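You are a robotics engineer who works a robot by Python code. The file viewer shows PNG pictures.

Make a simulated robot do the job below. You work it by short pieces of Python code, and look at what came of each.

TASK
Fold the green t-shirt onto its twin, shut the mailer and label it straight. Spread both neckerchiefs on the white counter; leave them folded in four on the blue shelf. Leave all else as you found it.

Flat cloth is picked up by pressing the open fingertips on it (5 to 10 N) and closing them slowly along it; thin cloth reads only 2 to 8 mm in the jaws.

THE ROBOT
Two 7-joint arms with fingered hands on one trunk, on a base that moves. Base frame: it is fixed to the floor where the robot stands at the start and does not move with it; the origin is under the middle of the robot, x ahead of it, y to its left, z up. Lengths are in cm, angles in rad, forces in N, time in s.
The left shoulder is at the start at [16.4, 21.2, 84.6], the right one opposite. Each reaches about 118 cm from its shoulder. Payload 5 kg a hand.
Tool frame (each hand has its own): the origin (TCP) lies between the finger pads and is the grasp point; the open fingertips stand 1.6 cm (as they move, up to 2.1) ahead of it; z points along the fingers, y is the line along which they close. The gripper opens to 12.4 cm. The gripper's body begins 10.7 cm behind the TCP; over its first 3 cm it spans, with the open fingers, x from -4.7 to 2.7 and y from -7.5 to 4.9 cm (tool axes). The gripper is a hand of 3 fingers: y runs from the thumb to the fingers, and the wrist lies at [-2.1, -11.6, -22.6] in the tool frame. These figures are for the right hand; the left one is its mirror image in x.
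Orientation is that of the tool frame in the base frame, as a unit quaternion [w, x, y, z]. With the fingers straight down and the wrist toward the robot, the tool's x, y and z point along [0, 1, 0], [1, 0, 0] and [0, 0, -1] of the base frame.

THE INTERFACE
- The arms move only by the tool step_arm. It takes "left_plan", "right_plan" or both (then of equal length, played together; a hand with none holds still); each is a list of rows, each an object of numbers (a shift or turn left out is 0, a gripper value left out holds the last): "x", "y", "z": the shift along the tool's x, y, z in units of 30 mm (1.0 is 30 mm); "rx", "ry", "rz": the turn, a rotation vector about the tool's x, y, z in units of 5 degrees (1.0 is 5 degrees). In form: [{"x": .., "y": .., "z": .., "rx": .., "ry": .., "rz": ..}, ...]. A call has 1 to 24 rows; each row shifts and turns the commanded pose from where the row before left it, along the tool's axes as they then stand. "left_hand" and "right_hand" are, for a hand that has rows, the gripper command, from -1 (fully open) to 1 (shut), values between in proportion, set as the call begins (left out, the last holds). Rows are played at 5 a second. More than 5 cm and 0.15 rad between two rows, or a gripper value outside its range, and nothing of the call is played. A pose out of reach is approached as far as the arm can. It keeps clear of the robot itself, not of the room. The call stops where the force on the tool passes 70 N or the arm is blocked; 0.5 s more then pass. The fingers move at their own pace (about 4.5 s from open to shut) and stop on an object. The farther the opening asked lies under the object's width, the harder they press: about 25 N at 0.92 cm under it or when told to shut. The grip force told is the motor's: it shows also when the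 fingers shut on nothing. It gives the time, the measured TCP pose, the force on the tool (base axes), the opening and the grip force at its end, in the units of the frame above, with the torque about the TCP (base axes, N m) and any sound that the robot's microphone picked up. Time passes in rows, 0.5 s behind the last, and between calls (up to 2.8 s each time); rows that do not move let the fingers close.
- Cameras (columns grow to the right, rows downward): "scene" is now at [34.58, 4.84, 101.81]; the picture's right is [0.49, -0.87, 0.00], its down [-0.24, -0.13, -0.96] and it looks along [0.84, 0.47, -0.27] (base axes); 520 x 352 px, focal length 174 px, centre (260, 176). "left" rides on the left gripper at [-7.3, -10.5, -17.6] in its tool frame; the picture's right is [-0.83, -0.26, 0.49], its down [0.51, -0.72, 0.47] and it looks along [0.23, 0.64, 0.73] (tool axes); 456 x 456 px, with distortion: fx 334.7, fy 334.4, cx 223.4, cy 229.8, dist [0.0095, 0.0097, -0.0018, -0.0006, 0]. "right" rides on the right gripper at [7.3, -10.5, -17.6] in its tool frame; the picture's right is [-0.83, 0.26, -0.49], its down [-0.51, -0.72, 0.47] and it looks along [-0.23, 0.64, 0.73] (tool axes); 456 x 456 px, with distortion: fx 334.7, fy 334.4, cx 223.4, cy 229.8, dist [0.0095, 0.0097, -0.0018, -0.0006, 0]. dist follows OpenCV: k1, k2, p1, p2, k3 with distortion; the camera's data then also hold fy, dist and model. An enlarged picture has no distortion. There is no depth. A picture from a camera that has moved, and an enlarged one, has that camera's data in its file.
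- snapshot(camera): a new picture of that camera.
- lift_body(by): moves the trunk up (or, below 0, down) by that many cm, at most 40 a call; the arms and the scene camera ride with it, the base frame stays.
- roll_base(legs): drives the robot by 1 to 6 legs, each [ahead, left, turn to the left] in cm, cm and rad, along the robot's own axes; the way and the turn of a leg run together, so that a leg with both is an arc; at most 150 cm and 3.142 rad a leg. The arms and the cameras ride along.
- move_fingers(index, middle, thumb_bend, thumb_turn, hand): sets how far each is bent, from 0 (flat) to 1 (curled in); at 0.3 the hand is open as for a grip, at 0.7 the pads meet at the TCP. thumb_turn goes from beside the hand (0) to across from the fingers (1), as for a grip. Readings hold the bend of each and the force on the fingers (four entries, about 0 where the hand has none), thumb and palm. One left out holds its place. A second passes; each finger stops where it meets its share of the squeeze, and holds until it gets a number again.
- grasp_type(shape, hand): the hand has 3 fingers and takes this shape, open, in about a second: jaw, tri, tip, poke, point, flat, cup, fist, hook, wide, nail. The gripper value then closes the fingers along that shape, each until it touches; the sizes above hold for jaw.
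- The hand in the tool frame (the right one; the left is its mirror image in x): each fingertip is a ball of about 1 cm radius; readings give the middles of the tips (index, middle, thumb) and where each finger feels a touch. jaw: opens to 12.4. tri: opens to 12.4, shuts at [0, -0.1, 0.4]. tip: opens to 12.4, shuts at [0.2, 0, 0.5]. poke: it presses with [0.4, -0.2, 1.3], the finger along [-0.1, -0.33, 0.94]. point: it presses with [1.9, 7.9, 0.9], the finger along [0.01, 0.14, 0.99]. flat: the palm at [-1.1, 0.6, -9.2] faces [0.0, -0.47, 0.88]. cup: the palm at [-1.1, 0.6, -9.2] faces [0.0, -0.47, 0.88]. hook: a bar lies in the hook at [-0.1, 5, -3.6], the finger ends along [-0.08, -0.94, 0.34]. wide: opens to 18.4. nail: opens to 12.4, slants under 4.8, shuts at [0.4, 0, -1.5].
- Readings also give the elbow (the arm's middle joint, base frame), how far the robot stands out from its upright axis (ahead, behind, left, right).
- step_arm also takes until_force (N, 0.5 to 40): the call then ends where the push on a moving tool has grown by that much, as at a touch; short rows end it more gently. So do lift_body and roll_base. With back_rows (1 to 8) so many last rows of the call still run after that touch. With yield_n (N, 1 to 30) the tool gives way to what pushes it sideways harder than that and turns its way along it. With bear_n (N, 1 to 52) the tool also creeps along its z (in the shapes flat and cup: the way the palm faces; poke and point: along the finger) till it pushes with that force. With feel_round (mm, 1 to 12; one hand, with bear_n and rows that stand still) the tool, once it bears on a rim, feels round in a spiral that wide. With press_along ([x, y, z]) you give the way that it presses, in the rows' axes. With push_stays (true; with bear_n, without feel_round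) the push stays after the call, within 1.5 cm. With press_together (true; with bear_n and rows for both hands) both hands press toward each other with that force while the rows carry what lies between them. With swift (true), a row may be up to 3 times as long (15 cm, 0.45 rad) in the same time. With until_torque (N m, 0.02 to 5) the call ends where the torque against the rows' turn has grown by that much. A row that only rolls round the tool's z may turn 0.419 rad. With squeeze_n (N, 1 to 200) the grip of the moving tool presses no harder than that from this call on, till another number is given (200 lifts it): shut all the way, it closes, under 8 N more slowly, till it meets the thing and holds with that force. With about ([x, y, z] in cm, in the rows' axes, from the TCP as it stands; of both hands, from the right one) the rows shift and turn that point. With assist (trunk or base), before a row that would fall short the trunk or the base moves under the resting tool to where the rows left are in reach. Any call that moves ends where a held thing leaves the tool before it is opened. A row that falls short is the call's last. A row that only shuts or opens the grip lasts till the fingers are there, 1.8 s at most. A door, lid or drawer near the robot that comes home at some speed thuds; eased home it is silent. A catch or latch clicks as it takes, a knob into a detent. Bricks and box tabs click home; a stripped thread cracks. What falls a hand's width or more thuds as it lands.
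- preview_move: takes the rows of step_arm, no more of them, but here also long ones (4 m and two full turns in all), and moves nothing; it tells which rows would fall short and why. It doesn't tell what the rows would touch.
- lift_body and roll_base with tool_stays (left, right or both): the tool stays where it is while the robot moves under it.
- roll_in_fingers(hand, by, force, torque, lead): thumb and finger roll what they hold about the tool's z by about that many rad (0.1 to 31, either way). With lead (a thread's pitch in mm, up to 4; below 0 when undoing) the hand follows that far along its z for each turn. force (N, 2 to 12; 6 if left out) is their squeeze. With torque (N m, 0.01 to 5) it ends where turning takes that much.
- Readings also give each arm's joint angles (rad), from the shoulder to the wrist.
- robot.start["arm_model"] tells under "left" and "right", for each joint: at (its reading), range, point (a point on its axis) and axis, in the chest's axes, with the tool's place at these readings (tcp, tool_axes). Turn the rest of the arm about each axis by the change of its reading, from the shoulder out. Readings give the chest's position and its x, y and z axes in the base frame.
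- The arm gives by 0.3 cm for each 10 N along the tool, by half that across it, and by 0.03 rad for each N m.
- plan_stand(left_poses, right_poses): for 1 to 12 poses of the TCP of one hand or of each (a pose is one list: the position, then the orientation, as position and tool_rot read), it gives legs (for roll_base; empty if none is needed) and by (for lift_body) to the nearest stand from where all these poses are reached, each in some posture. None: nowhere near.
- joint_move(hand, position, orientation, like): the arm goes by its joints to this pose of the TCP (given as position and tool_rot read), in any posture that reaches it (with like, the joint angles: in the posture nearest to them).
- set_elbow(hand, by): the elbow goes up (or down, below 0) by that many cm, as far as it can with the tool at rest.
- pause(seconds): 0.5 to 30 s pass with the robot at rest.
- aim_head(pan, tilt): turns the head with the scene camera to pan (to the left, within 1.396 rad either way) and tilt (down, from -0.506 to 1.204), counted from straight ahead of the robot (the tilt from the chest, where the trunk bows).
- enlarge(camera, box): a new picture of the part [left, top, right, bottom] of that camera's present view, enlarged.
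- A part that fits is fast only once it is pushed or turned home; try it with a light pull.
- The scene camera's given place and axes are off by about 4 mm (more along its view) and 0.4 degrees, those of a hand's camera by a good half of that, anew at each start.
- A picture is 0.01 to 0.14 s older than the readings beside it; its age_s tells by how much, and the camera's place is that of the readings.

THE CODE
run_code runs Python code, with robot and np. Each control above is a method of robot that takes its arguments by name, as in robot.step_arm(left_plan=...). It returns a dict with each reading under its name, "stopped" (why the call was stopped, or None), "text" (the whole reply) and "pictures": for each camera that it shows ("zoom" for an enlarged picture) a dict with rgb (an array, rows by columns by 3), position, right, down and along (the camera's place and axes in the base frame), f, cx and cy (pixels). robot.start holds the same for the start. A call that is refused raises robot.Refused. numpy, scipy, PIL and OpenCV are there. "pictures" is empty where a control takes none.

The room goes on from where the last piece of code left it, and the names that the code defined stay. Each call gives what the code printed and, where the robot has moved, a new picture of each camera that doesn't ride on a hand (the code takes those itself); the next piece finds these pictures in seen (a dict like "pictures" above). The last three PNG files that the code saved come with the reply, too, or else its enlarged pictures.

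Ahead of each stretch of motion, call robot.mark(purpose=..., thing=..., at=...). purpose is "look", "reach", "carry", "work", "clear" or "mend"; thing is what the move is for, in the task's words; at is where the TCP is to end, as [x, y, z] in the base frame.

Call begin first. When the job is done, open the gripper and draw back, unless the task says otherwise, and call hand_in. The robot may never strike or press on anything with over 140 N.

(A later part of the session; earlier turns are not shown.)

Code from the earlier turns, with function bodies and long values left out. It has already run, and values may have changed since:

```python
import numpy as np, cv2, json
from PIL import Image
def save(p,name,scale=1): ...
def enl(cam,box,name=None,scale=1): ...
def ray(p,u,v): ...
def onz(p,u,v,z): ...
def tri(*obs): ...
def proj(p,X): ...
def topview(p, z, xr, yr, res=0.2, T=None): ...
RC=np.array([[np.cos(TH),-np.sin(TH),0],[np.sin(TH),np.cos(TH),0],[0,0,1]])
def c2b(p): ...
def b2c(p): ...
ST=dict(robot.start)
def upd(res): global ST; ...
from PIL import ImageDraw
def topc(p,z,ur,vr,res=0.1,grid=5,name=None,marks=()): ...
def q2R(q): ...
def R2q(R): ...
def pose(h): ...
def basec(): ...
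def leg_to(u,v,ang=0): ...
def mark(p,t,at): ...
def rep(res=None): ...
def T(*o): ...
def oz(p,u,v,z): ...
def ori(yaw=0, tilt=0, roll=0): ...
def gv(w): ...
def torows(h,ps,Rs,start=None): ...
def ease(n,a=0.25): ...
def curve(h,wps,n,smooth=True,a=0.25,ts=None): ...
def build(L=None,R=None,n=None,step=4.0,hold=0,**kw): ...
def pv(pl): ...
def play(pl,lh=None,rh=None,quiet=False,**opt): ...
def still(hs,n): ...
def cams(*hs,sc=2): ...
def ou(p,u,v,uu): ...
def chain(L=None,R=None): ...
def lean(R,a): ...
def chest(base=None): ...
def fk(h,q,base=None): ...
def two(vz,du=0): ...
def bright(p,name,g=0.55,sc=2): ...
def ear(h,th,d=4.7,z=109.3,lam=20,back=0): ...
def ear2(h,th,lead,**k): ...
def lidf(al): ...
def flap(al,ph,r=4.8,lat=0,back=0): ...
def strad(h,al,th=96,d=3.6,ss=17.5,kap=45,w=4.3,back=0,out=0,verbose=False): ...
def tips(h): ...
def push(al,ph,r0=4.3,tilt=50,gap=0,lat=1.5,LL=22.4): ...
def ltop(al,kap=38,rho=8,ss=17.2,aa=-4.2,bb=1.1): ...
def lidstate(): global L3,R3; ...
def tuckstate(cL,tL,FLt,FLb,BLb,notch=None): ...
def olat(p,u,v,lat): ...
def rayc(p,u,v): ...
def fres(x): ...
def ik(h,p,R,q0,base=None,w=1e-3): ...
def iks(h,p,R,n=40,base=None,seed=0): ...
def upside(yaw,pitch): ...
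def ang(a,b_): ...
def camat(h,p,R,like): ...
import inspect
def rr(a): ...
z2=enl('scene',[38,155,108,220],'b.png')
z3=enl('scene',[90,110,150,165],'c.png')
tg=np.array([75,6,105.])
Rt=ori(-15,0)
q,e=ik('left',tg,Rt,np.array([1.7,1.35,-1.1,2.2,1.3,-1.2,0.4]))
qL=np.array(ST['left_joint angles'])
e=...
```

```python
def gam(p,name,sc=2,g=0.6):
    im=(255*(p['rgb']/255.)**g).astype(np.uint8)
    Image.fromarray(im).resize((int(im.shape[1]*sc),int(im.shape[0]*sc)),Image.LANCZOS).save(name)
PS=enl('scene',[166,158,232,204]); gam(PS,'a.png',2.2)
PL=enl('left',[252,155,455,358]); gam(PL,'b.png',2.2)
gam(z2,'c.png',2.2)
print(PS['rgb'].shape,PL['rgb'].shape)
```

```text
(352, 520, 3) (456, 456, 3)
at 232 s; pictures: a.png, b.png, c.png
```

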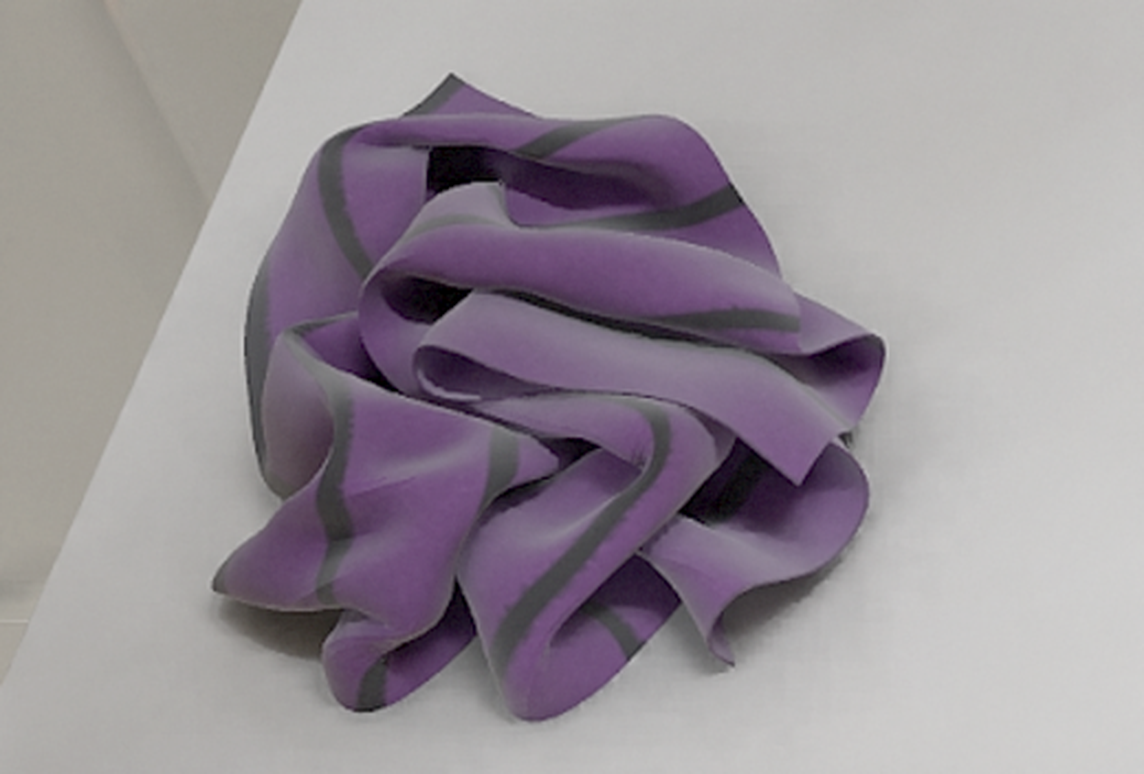

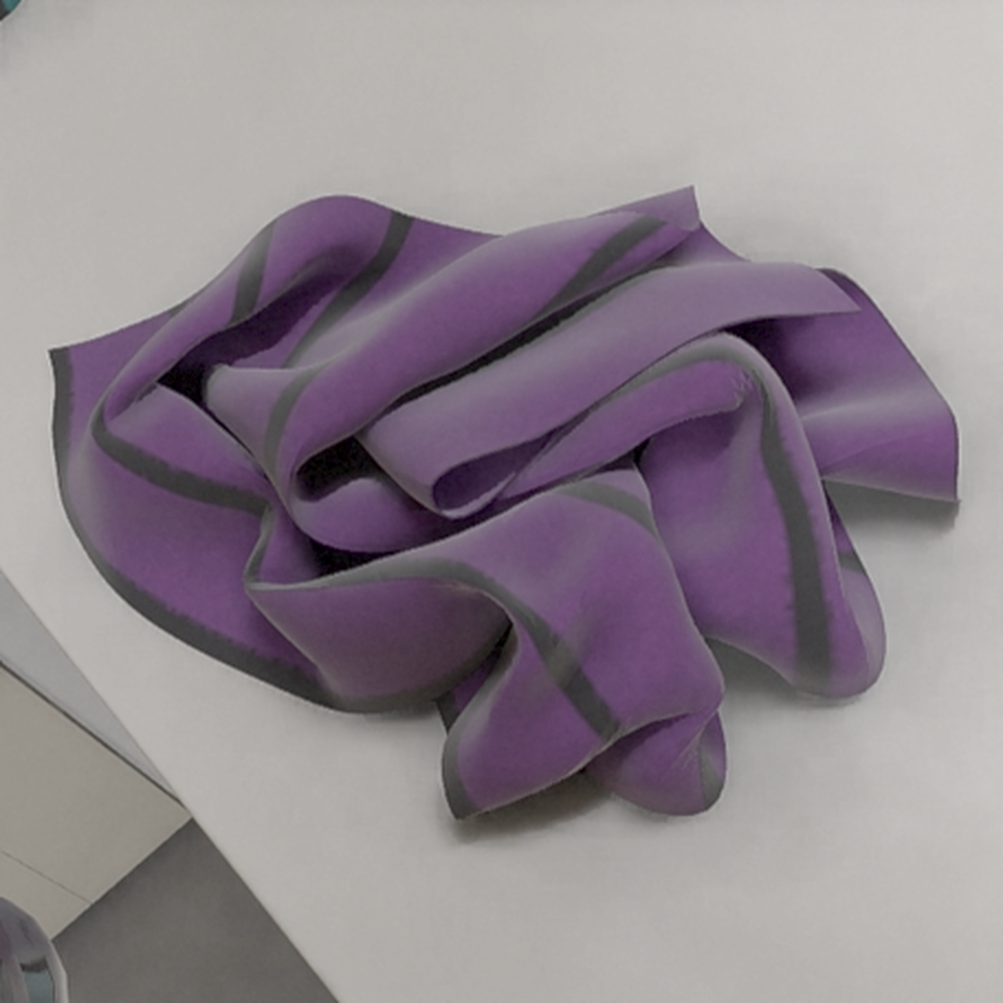

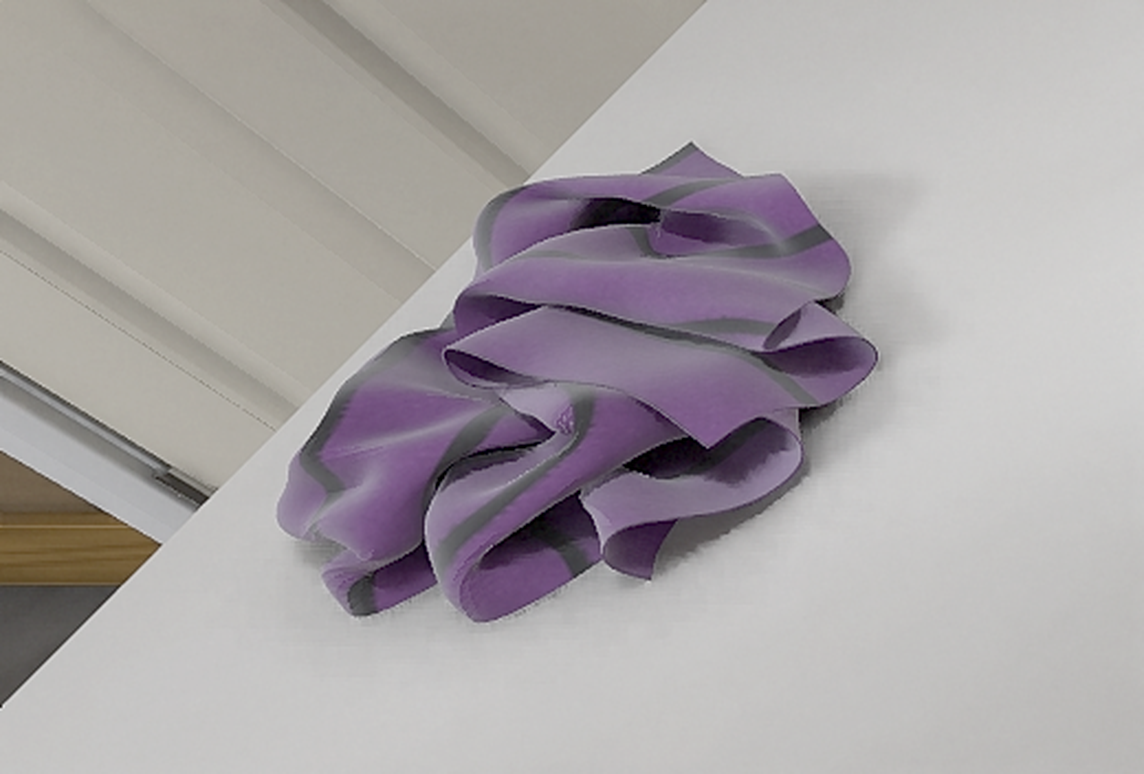

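```python
s=2.2
def t3(a,b,c=None):
    obs=[(PS,a[0]/s,a[1]/s),(PL,b[0]/s,b[1]/s)]
    if c: obs.append((z2,c[0]/s,c[1]/s))
    p,e=T(*obs); return np.round(p,2),e
print('A',t3((451,73),(50,349)),t3((451,73),(50,349),(692,142)))
print('B',t3((213,588),(455,820)))
print('C',t3((733,665),(960,500)),t3((733,665),(960,500),(651,580)))
print('D',t3((798,483),(860,310)),t3((798,483),(860,310),(709,447)))
print('stripe1 at near edge',t3((325,607),(615,738)))
print('stripe3',t3((500,665),(812,690)))
print('stripe1 far',t3((540,152),(240,315)), 'stripe2 far',t3((737,197),(402,213)))
print('C ridge',t3((722,605),(955,420)))
TS=enl('scene',[182,114,244,156]); gam(TS,'a.png',2.2)
TL=enl('left',[160,80,290,210]); gam(TL,'b.png',2.2)
gam(z3,'c.png',2.2)
```

```text
A (array([91.36, 49.25, 84.19]), [0.21, 0.21]) (array([91.89, 49.35, 83.52]), [0.3, 0.28, 0.16])
B (array([73.51, 49.99, 84.78]), [0.0, 0.0])
C (array([71.73, 37.67, 84.46]), [0.1, 0.1]) (array([72.11, 37.55, 83.71]), [0.39, 0.21, 0.26])
D (array([75.18, 36.32, 86.83]), [0.14, 0.14]) (array([75.6 , 36.19, 86.1 ]), [0.4, 0.22, 0.25])
stripe1 at near edge (array([72.08, 46.48, 86.19]), [0.09, 0.09])
stripe3 (array([70.88, 42.73, 85.21]), [0.22, 0.22])
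stripe1 far (array([86.3 , 45.07, 86.23]), [0.15, 0.15]) stripe2 far (array([85.77, 40.1 , 85.31]), [0.27, 0.27])
C ridge (array([72.  , 37.32, 86.82]), [0.35, 0.35])
at 232 s; pictures: a.png, b.png, c.png
```

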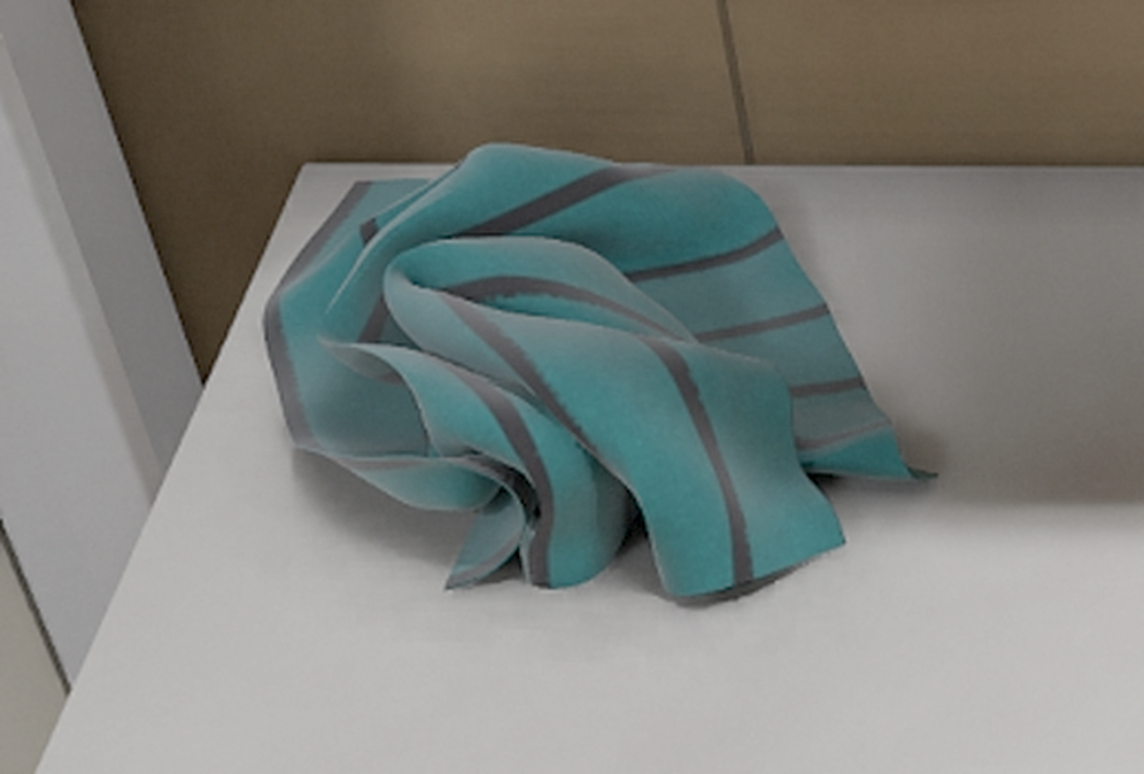

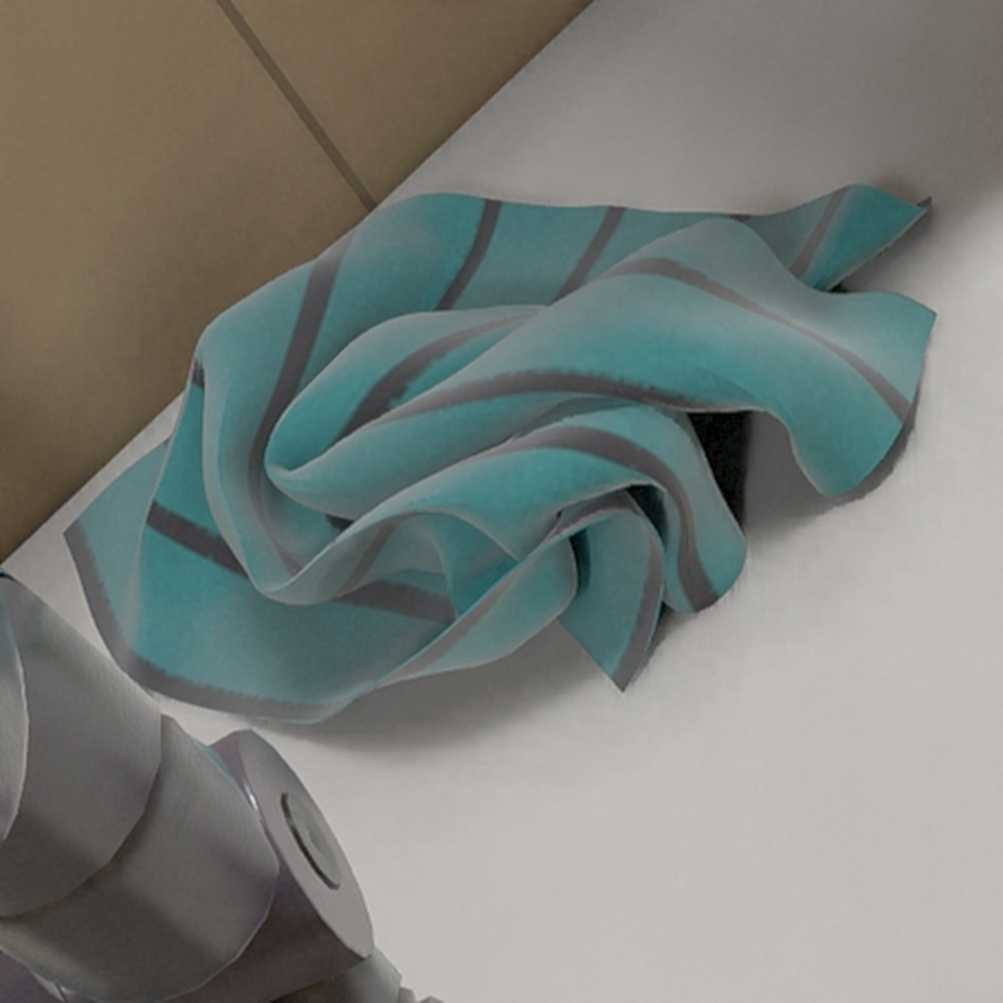

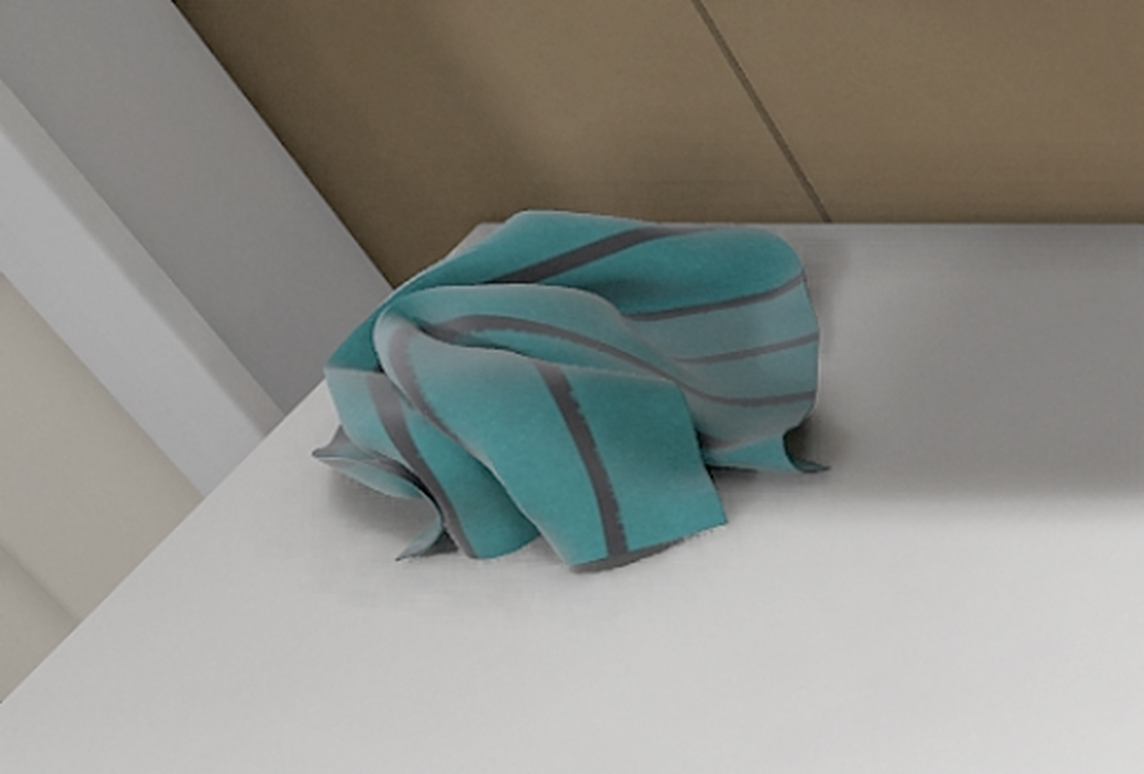

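```python
def t4(a,b,c=None):
    obs=[(TS,a[0]/s,a[1]/s),(TL,b[0]/s,b[1]/s)]
    if c: obs.append((z3,c[0]/s,c[1]/s))
    p,e=T(*obs); return np.round(p,2),e
print('A',t4((356,182),(64,533)))
print('B',t4((445,589),(623,692)),t4((445,589),(623,692),(395,561)))
print('C',t4((845,543),(937,314)),t4((845,543),(937,314),(726,523)))
print('D',t4((937,474),(932,197)),t4((937,474),(932,197),(831,467)))
print('s6near',t4((743,580),(908,422)),t4((743,580),(908,422),(617,553)))
print('far s3',t4((780,234),(492,201),(803,275)),'s4',t4((828,310),(619,208),(818,337)),'s5',t4((863,383),(745,215),(814,397)))
# edge A-B of purple
pts=[((451,73),(50,349)),((345,135),(58,470)),((255,290),(110,575)),((250,400),(230,665)),((268,480),(330,705))]
for a,b in pts: print(t3(a,b))
```

```text
A (array([123.28,  52.13,  84.34]), [0.42, 0.42])
B (array([103.33,  45.19,  84.17]), [0.3, 0.3]) (array([103.95,  45.23,  83.5 ]), [0.31, 0.42, 0.25])
C (array([104.99,  34.42,  84.52]), [0.36, 0.36]) (array([105.75,  34.3 ,  83.74]), [0.41, 0.5, 0.3])
D (array([107.96,  32.19,  84.64]), [0.37, 0.37]) (array([108.92,  32.01,  83.75]), [0.46, 0.52, 0.31])
s6near (array([102.84,  36.88,  84.82]), [0.25, 0.25]) (array([103.52,  36.8 ,  84.13]), [0.34, 0.36, 0.23])
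far s3 (array([120.46,  38.09,  84.26]), [0.48, 0.64, 0.31]) s4 (array([117.08,  36.23,  83.75]), [0.45, 0.61, 0.34]) s5 (array([113.3 ,  34.68,  83.72]), [0.44, 0.58, 0.36])
(array([91.36, 49.25, 84.19]), [0.21, 0.21])
(array([88.25, 51.34, 84.38]), [0.21, 0.21])
(array([84.2 , 52.43, 83.72]), [0.48, 0.48])
(array([80.28, 51.53, 83.59]), [0.17, 0.17])
(array([77.79, 50.35, 83.54]), [0.16, 0.16])
at 232 s; pictures: none, as the robot has not moved
```

```python
def match(picA,ptsA,picB,polyB,s=2.2):
    polyB=np.array(polyB,float); d=np.r_[0,np.cumsum(np.linalg.norm(np.diff(polyB,axis=0),axis=1))]
    t=np.linspace(0,d[-1],120); Q=np.stack([np.interp(t,d,polyB[:,i]) for i in range(2)],1)
    out=[]
    for a in ptsA:
        best=None
        for qq in Q:
            p,e=T((picA,a[0]/s,a[1]/s),(picB,qq[0]/s,qq[1]/s))
            if 83.5<p[2]<92 and (best is None or abs(e[0]-0.1)<best[0]): best=(abs(e[0]-0.1),p,qq)
        print(a,np.round(best[1],1),np.round(best[0],2),np.round(best[2])); out.append(best[1])
    return out
print('stripe1'); match(PL,[(615,738),(570,685),(540,635),(500,590),(440,568),(340,578),(250,580)],PS,[(325,607),(328,580),(340,540),(328,500),(340,440),(345,400),(320,370),(290,335)])
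print('striped edge at B'); match(PL,[(455,820),(443,760),(470,705),(500,660)],PS,[(213,588),(235,550),(280,510),(320,480),(335,440)])
print('BC edge at B'); match(PL,[(500,805),(560,775),(650,725),(715,710)],PS,[(213,588),(260,607),(345,610),(400,642),(440,625),(455,580)])
print('C bottom edge',oz(PL,825/s,480/s,84.3),oz(PL,900/s,492/s,84.3),oz(PL,960/s,500/s,84.3))
print('CD edge'); match(PL,[(958,460),(955,420),(930,375),(890,320),(850,278)],PS,[(733,665),(712,640),(722,605),(745,590),(820,570),(866,510),(862,470),(845,445)])
print('D edges'); match(PL,[(830,278),(800,315),(740,320),(690,345)],PS,[(835,440),(798,483),(750,445),(700,410),(640,393),(560,392)])
topc(PS,85.5,(66,94),(30,56),res=0.03,grid=2,name='a.png');topc(PL,85.5,(66,94),(30,56),res=0.03,grid=2,name='b.png')
```

```text
stripe1
(615, 738) [72.1 46.4 86.6] 0.0 [327. 587.]
(570, 685) [73.3 46.3 87.3] 0.0 [336. 527.]
(540, 635) [74.  46.2 88.6] 0.01 [335. 466.]
(500, 590) [75.  46.2 88.7] 0.01 [340. 437.]
(440, 568) [76.4 46.6 88.3] 0.0 [343. 398.]
(340, 578) [78.4 48.2 87.1] 0.0 [316. 365.]
(250, 580) [80.4 49.7 86. ] 0.09 [290. 335.]
striped edge at B
(455, 820) [73.6 49.9 84.9] 0.01 [218. 579.]
(443, 760) [74.6 49.2 85.3] 0.0 [254. 533.]
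(470, 705) [74.4 48.1 86.6] 0.0 [276. 513.]
(500, 660) [74.3 47.1 87.6] 0.0 [307. 490.]
BC edge at B
(500, 805) [73.5 49.  83.8] 0.0 [275. 608.]
(560, 775) [72.9 47.6 84.6] 0.0 [314. 609.]
(650, 725) [71.7 45.9 86.7] 0.0 [341. 610.]
(715, 710) [70.7 45.  88.1] 0.0 [346. 610.]
C bottom edge [74.   38.89 84.3 ] [72.78 38.15 84.3 ] [71.87 37.55 84.3 ]
CD edge
(958, 460) [71.8 37.6 86.2] 0.0 [719. 617.]
(955, 420) [72.7 36.8 86. ] 0.0 [771. 583.]
(930, 375) [74.1 35.9 85.1] 0.0 [829. 559.]
(890, 320) [75.4 35.4 85. ] 0.01 [856. 522.]
(850, 278) [76.2 35.6 86.5] 0.0 [845. 445.]
D edges
(830, 278) [76.3 35.9 86.6] 0.01 [826. 450.]
(800, 315) [76.6 36.6 85.5] 0.0 [810. 469.]
(740, 320) [78.1 36.9 84. ] 0.0 [821. 456.]
(690, 345) [77.5 38.8 86.2] 0.0 [716. 421.]
at 232 s; pictures: a.png, b.png
```

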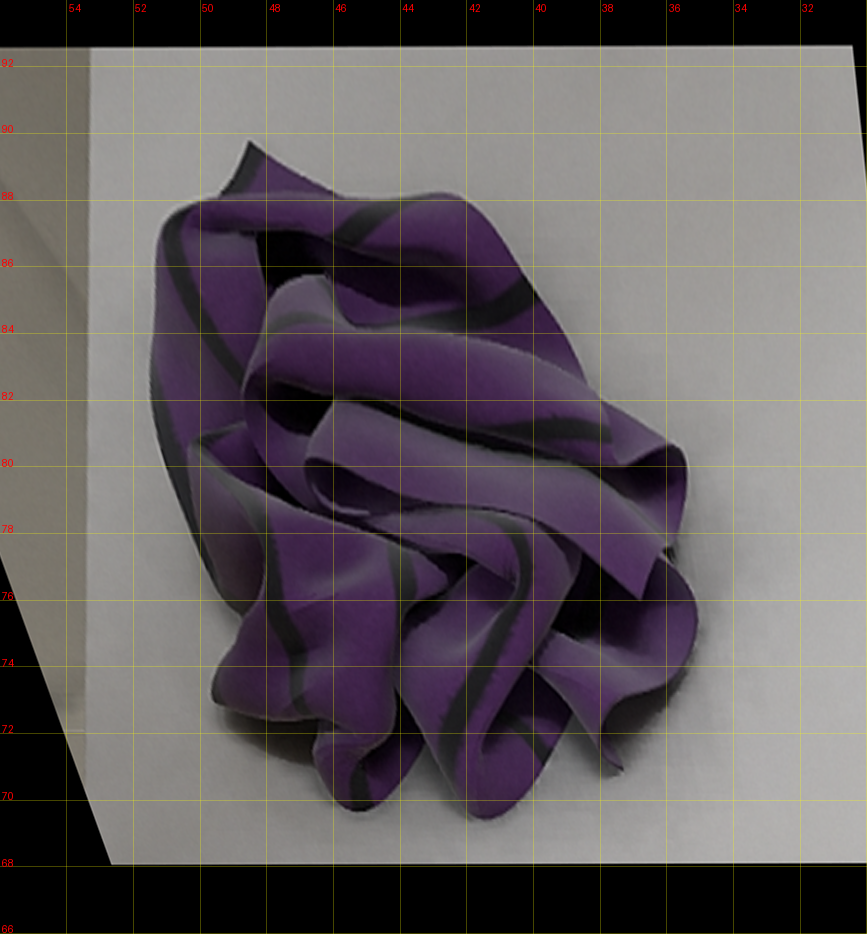

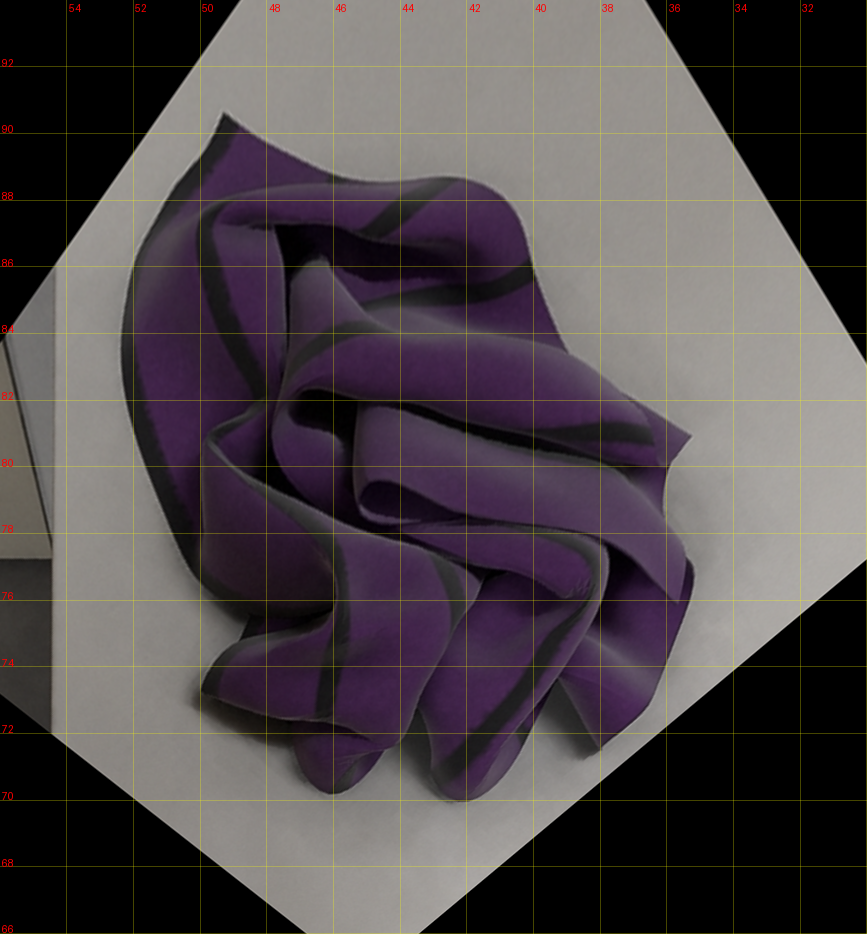

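```python
RB=ori(15,0)
pl=build(L=[(np.array([73.3,50.5,96]),ori(8,0)),(np.array([73.7,48.7,91.0]),RB)],step=2.5)
r=pv(pl)
if 'every row is in reach' in r['text']:
    mark('reach','purple neckerchief (near-left corner)',[73.7,48.7,86.2])
    r=play(pl,lh=gv(3.6))
L4,=cams('left')
PL2=enl('left',[190,170,400,380]); gam(PL2,'b.png',2.2)
```

```text
preview 9 rows: every row is in reach
left fingertips at the last pose, as now bent (base frame): [[50.1, 76.6, 90.5], [48.6, 78.4, 90.5], [43.8, 72.5, 90.6]]
  > left joints allow a turn about the tool's z of: [4.189, -1.571]
left p [73.67 48.6  91.  ] y [0.97 0.26 0.  ] z [-0.  0. -1.] F [ 1.25  3.94 -0.3 ] w 3.7 g 0.0 ff [0.1, 0.1, 0.1, 0.1, 0.1, 0.1]
right p [ 70.62  -1.95 104.05] y [ 1.    0.   -0.05] z [-0.05 -0.   -1.  ] F [ 0.16 -0.62  0.2 ] w 5.29 g 0.1 ff [0.0, 0.0, 0.1, 0.1, 0.0, 0.1]
t 234.0 base [12.72 17.88  0.  ]
at 234 s; pictures: scene, left.png, b.png
```

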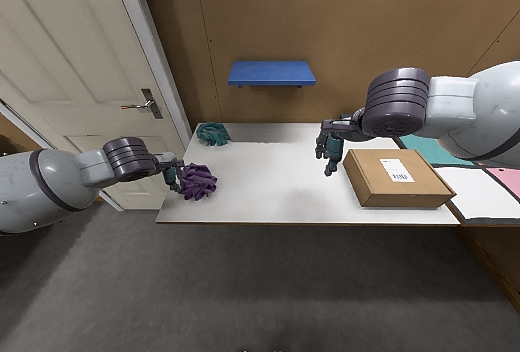

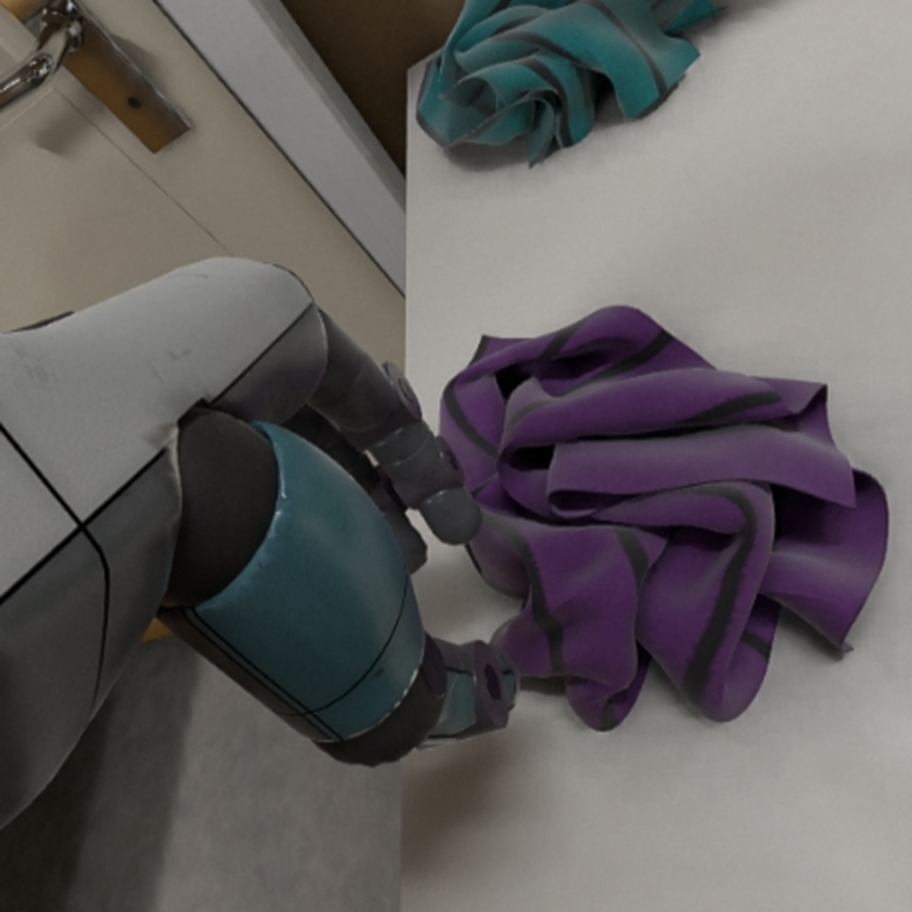

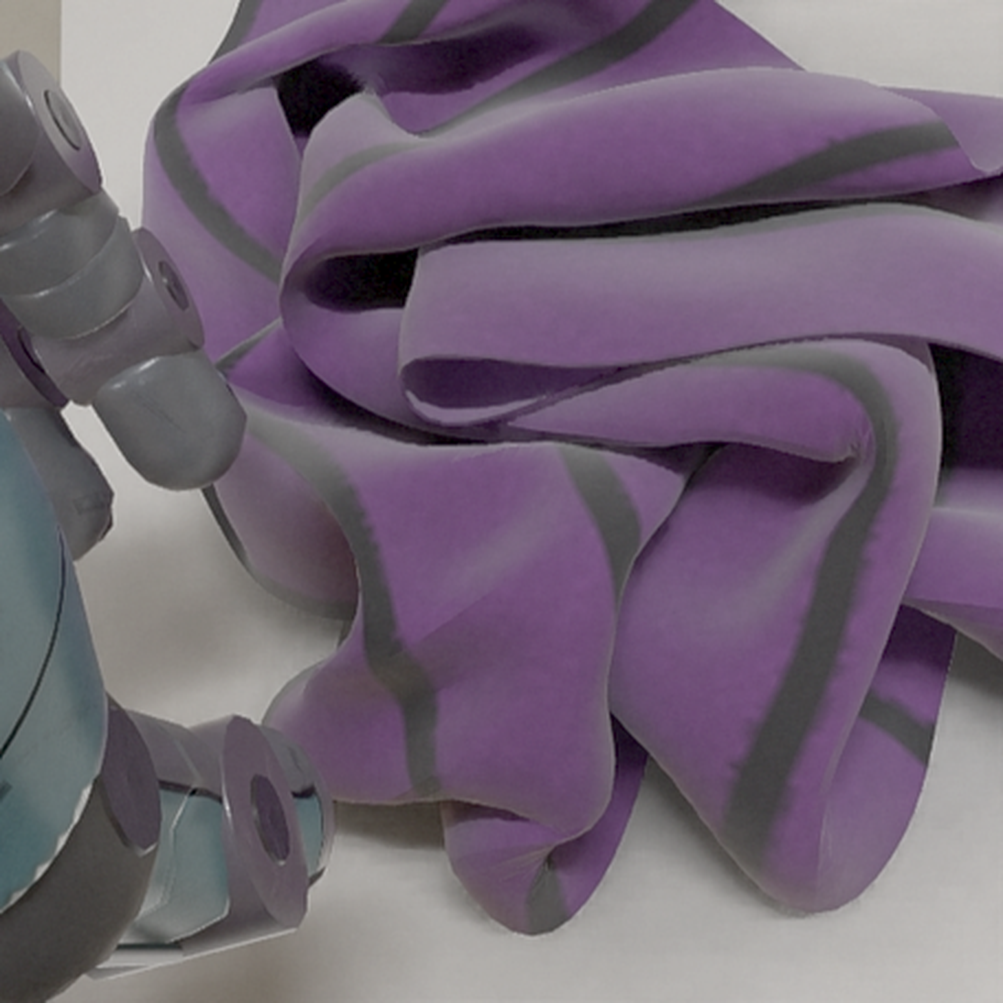

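```python
def tl(a,b): p,e=T((PL,a[0]/s,a[1]/s),(L4,b[0]/2,b[1]/2)); return np.round(p,2),e
print('A',tl((50,349),(483,335)));print('C',tl((960,500),(853,649)));print('D',tl((860,310),(854,506)));print('s1',tl((615,738),(559,676)))
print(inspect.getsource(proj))
def overlay(pic,pts,name,sc=2.2,g=0.6,rad=1.0):
    im=(255*(pic['rgb']/255.)**g).astype(np.uint8); I=Image.fromarray(im).resize((int(im.shape[1]*sc),int(im.shape[0]*sc)),Image.LANCZOS); d=ImageDraw.Draw(I)
    for p in pts:
        pb=c2b(p); x,y=proj(pic,pb)[:2]; dist=(pb-np.array(pic['position']))@np.array(pic['along']); r=rad*pic['f']/dist*sc
        d.ellipse([x*sc-r,y*sc-r,x*sc+r,y*sc+r],outline=(255,255,0))
    I.save(name)
tp=tips('left')+np.array([0,0,86.2-91]); print(tp)
overlay(PL,tp,'a.png'); overlay(PS,tp,'b.png'); overlay(PL2,tp,'c.png')
```

```text
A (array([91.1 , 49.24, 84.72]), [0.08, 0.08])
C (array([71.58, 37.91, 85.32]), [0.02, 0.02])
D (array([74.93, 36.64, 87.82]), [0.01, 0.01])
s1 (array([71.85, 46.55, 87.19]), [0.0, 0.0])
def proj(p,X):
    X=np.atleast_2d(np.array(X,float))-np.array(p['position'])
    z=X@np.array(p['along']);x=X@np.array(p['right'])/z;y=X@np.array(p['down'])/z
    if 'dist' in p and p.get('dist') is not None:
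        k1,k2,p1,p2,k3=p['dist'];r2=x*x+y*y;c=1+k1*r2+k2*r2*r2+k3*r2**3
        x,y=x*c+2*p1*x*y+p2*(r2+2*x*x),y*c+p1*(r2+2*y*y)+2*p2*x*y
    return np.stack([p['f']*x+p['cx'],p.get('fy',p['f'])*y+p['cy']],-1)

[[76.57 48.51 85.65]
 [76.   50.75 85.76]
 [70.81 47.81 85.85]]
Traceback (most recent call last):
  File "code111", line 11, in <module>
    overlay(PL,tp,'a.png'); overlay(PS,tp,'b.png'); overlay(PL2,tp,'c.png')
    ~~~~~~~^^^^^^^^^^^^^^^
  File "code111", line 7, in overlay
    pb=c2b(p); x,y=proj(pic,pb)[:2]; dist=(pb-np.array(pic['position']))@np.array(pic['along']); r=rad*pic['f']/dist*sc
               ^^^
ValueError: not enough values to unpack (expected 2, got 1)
at 234 s; pictures: none, as the robot has not moved
```

```python
def overlay(pic,pts,name,sc=2.2,g=0.6,rad=1.0):
    im=(255*(pic['rgb']/255.)**g).astype(np.uint8); I=Image.fromarray(im).resize((int(im.shape[1]*sc),int(im.shape[0]*sc)),Image.LANCZOS); d=ImageDraw.Draw(I)
    for p in pts:
        pb=c2b(p); x,y=proj(pic,pb)[0]; dist=(pb-np.array(pic['position']))@np.array(pic['along']); r=rad*pic['f']/dist*sc
        d.ellipse([x*sc-r,y*sc-r,x*sc+r,y*sc+r],outline=(255,255,0))
    I.save(name)
overlay(PL,tp,'a.png'); overlay(PL2,tp,'c.png')
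```

```text
at 234 s; pictures: a.png, c.png
```

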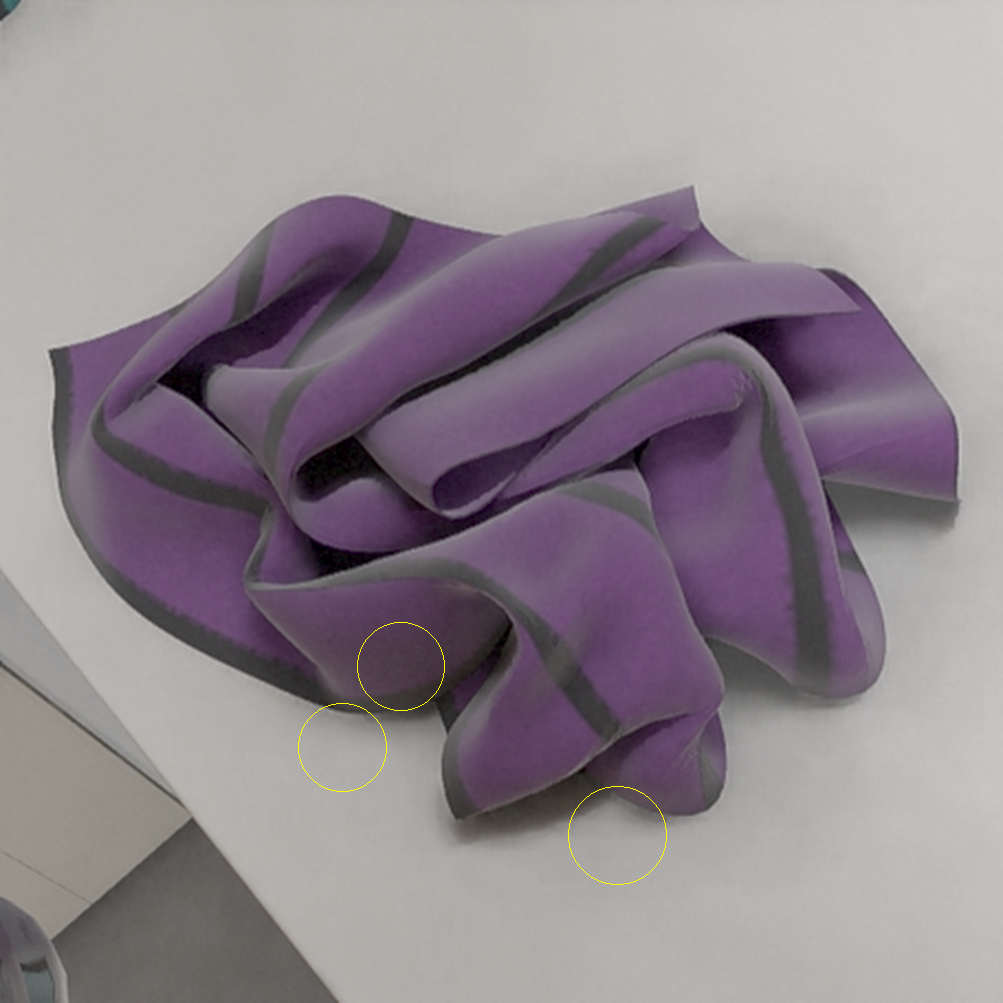

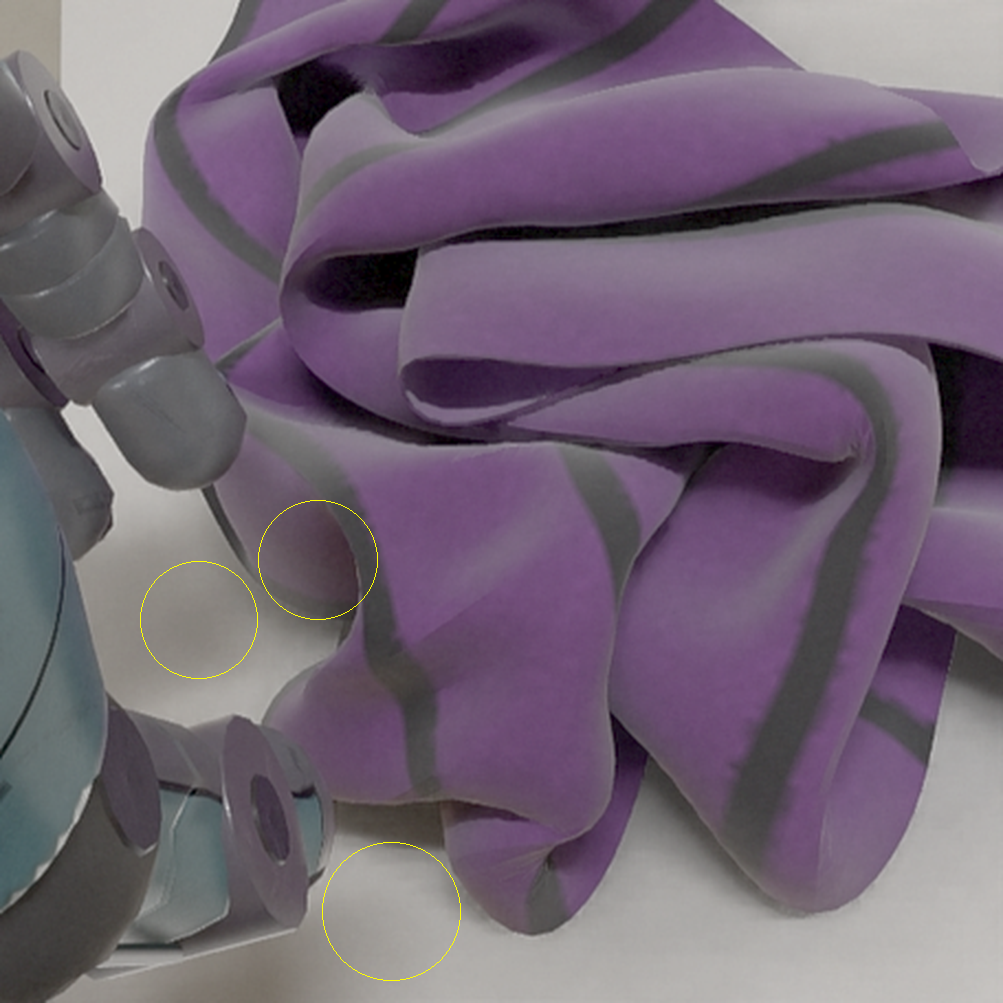

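```python
pl=build(L=[(np.array([73.35,48.45,86.3]),RB)],step=1.2)
r=pv(pl)
r=play(pl,until_force=3)
Pa=enl('left',[150,170,360,380]); gam(Pa,'a.png',2.2)
r=play(still(['left'],8),lh=1)
Pb=enl('left',[150,170,360,380]); gam(Pb,'b.png',2.2)
```

```text
preview 5 rows: every row is in reach
left fingertips at the last pose, as now bent (base frame): [[49.2, 75.7, 85.9], [47.7, 77.6, 86.0], [44.3, 72.8, 86.0]]
  > left joints allow a turn about the tool's z of: [4.189, -1.571]
left p [73.38 48.4  86.39] y [ 0.97  0.26 -0.  ] z [-0.   -0.01 -1.  ] F [ 0.15 -0.4   0.6 ] w 3.7 g 0.1 ff [0.0, 0.1, 0.0, 0.1, 0.0, 0.1]
right p [ 70.61  -1.95 104.04] y [ 1.    0.   -0.05] z [-0.05 -0.   -1.  ] F [ 0.16 -0.62 -0.4 ] w 5.29 g 0.0 ff [0.1, 0.0, 0.0, 0.1, 0.0, 0.0]
t 236.3 base [12.72 17.88  0.  ]
  > left joints allow a turn about the tool's z of: [4.189, -1.571]
left p [73.37 48.4  86.4 ] y [ 0.97  0.26 -0.  ] z [-0.   -0.01 -1.  ] F [ 0.11 -0.49  0.7 ] w 0.0 g 24.3 ff [0.1, 0.0, 0.0, 0.0, 0.0, 0.0]
right p [ 70.6   -1.95 104.04] y [ 1.    0.   -0.05] z [-0.05 -0.   -1.  ] F [ 0.25 -0.66  0.  ] w 5.29 g 0.2 ff [0.1, 0.0, 0.1, 0.1, 0.0, 0.0]
t 240.2 base [12.72 17.88  0.  ]
at 240 s; pictures: scene, a.png, b.png
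```

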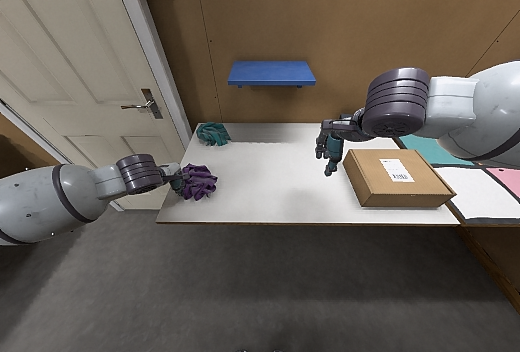

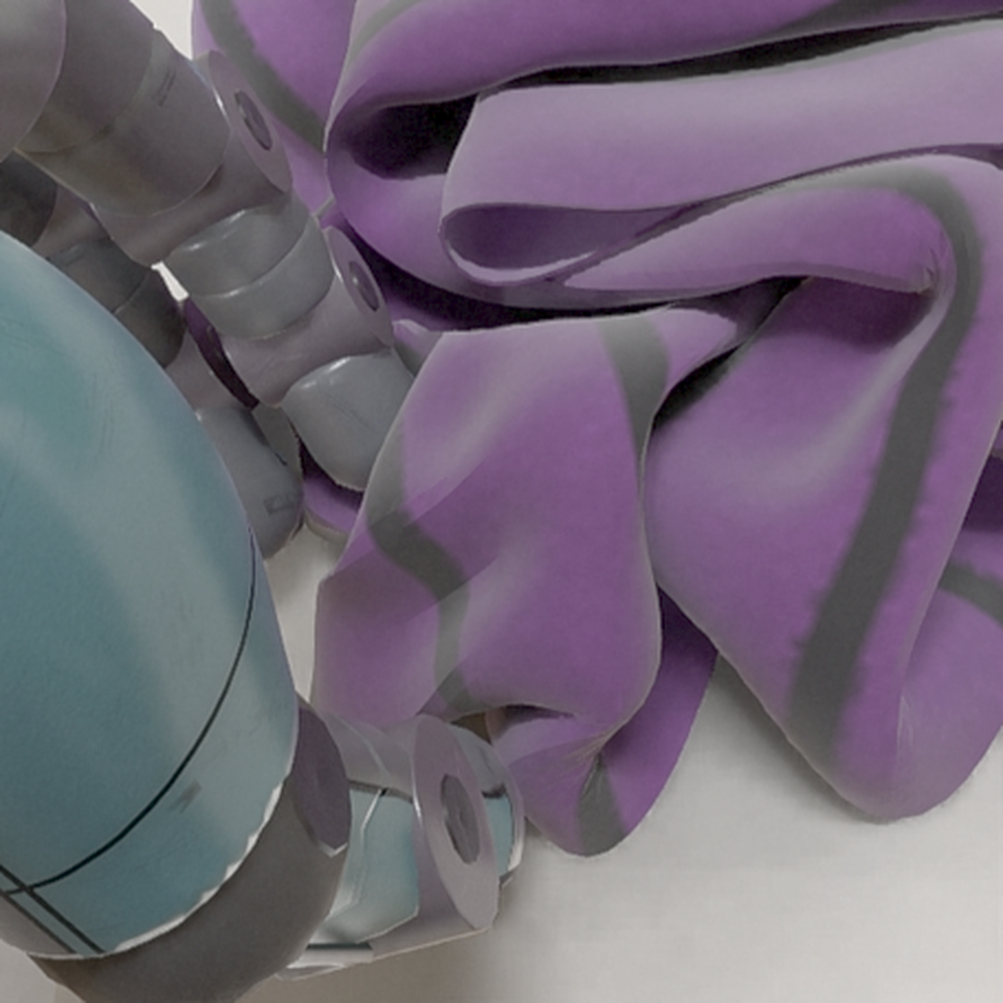

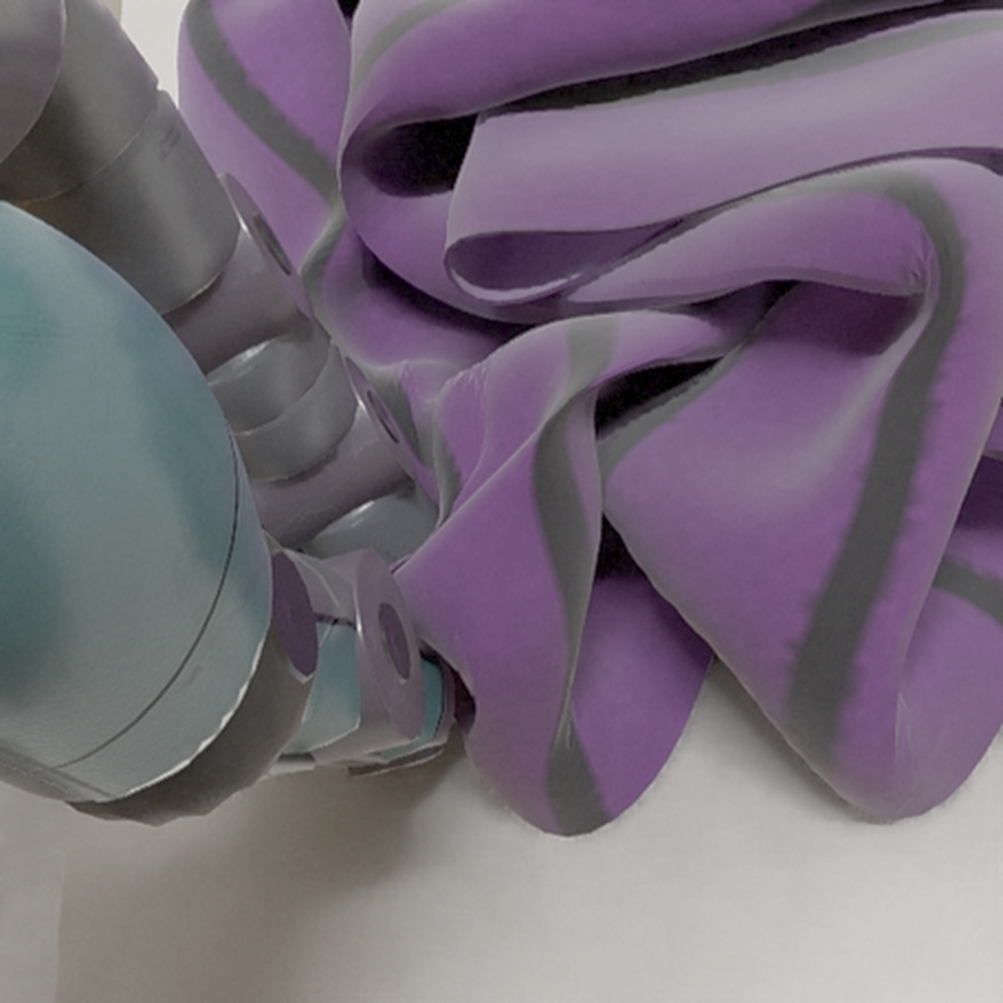

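```python
pl=build(L=[(np.array([72.6,49.5,90]),ori(5,0)),(np.array([70.5,56,95]),ori(-35,0))],R=[(np.array([70,12,103]),ori(0,0)),(np.array([70.5,24,99]),ori(0,0))],step=3)
r=pv(pl)
if 'every row is in reach' in r['text']:
    mark('work','purple neckerchief (spread it)',[70.5,56,95])
    r=play(pl,rh=gv(3.6))
L4,R4=cams('left','right')
PS2=enl('scene',[146,150,232,210]); gam(PS2,'a.png',2.2)
```

```text
preview 12 rows: every row is in reach
left fingertips at the last pose, as now bent (base frame): [[41.5, 79.8, 94.4], [41.5, 81.8, 94.5], [39.9, 80.9, 94.5]]
right fingertips at the last pose, as now bent (base frame): [[57.1, 53.5, 98.5], [58.1, 51.4, 98.5], [50.6, 49.6, 98.6]]
  > left joints allow a turn about the tool's z of: [3.142, -2.618]
  > right joints allow a turn about the tool's z of: [1.222, -4.538]
left p [70.52 56.04 95.02] y [ 0.82 -0.57  0.  ] z [ 0. -0. -1.] F [-0.74 -2.08  0.3 ] w 0.0 g 24.8 ff [0.0, 0.0, 0.0, 0.0, 0.0, 0.0]
right p [70.52 24.   99.  ] y [1. 0. 0.] z [ 0. -0. -1.] F [-0.1  -0.94 -0.1 ] w 3.69 g 0.1 ff [0.0, 0.0, 0.1, 0.1, 0.1, 0.0]
t 243.0 base [12.72 17.88  0.  ]
at 243 s; pictures: scene, left.png, right.png, a.png
```

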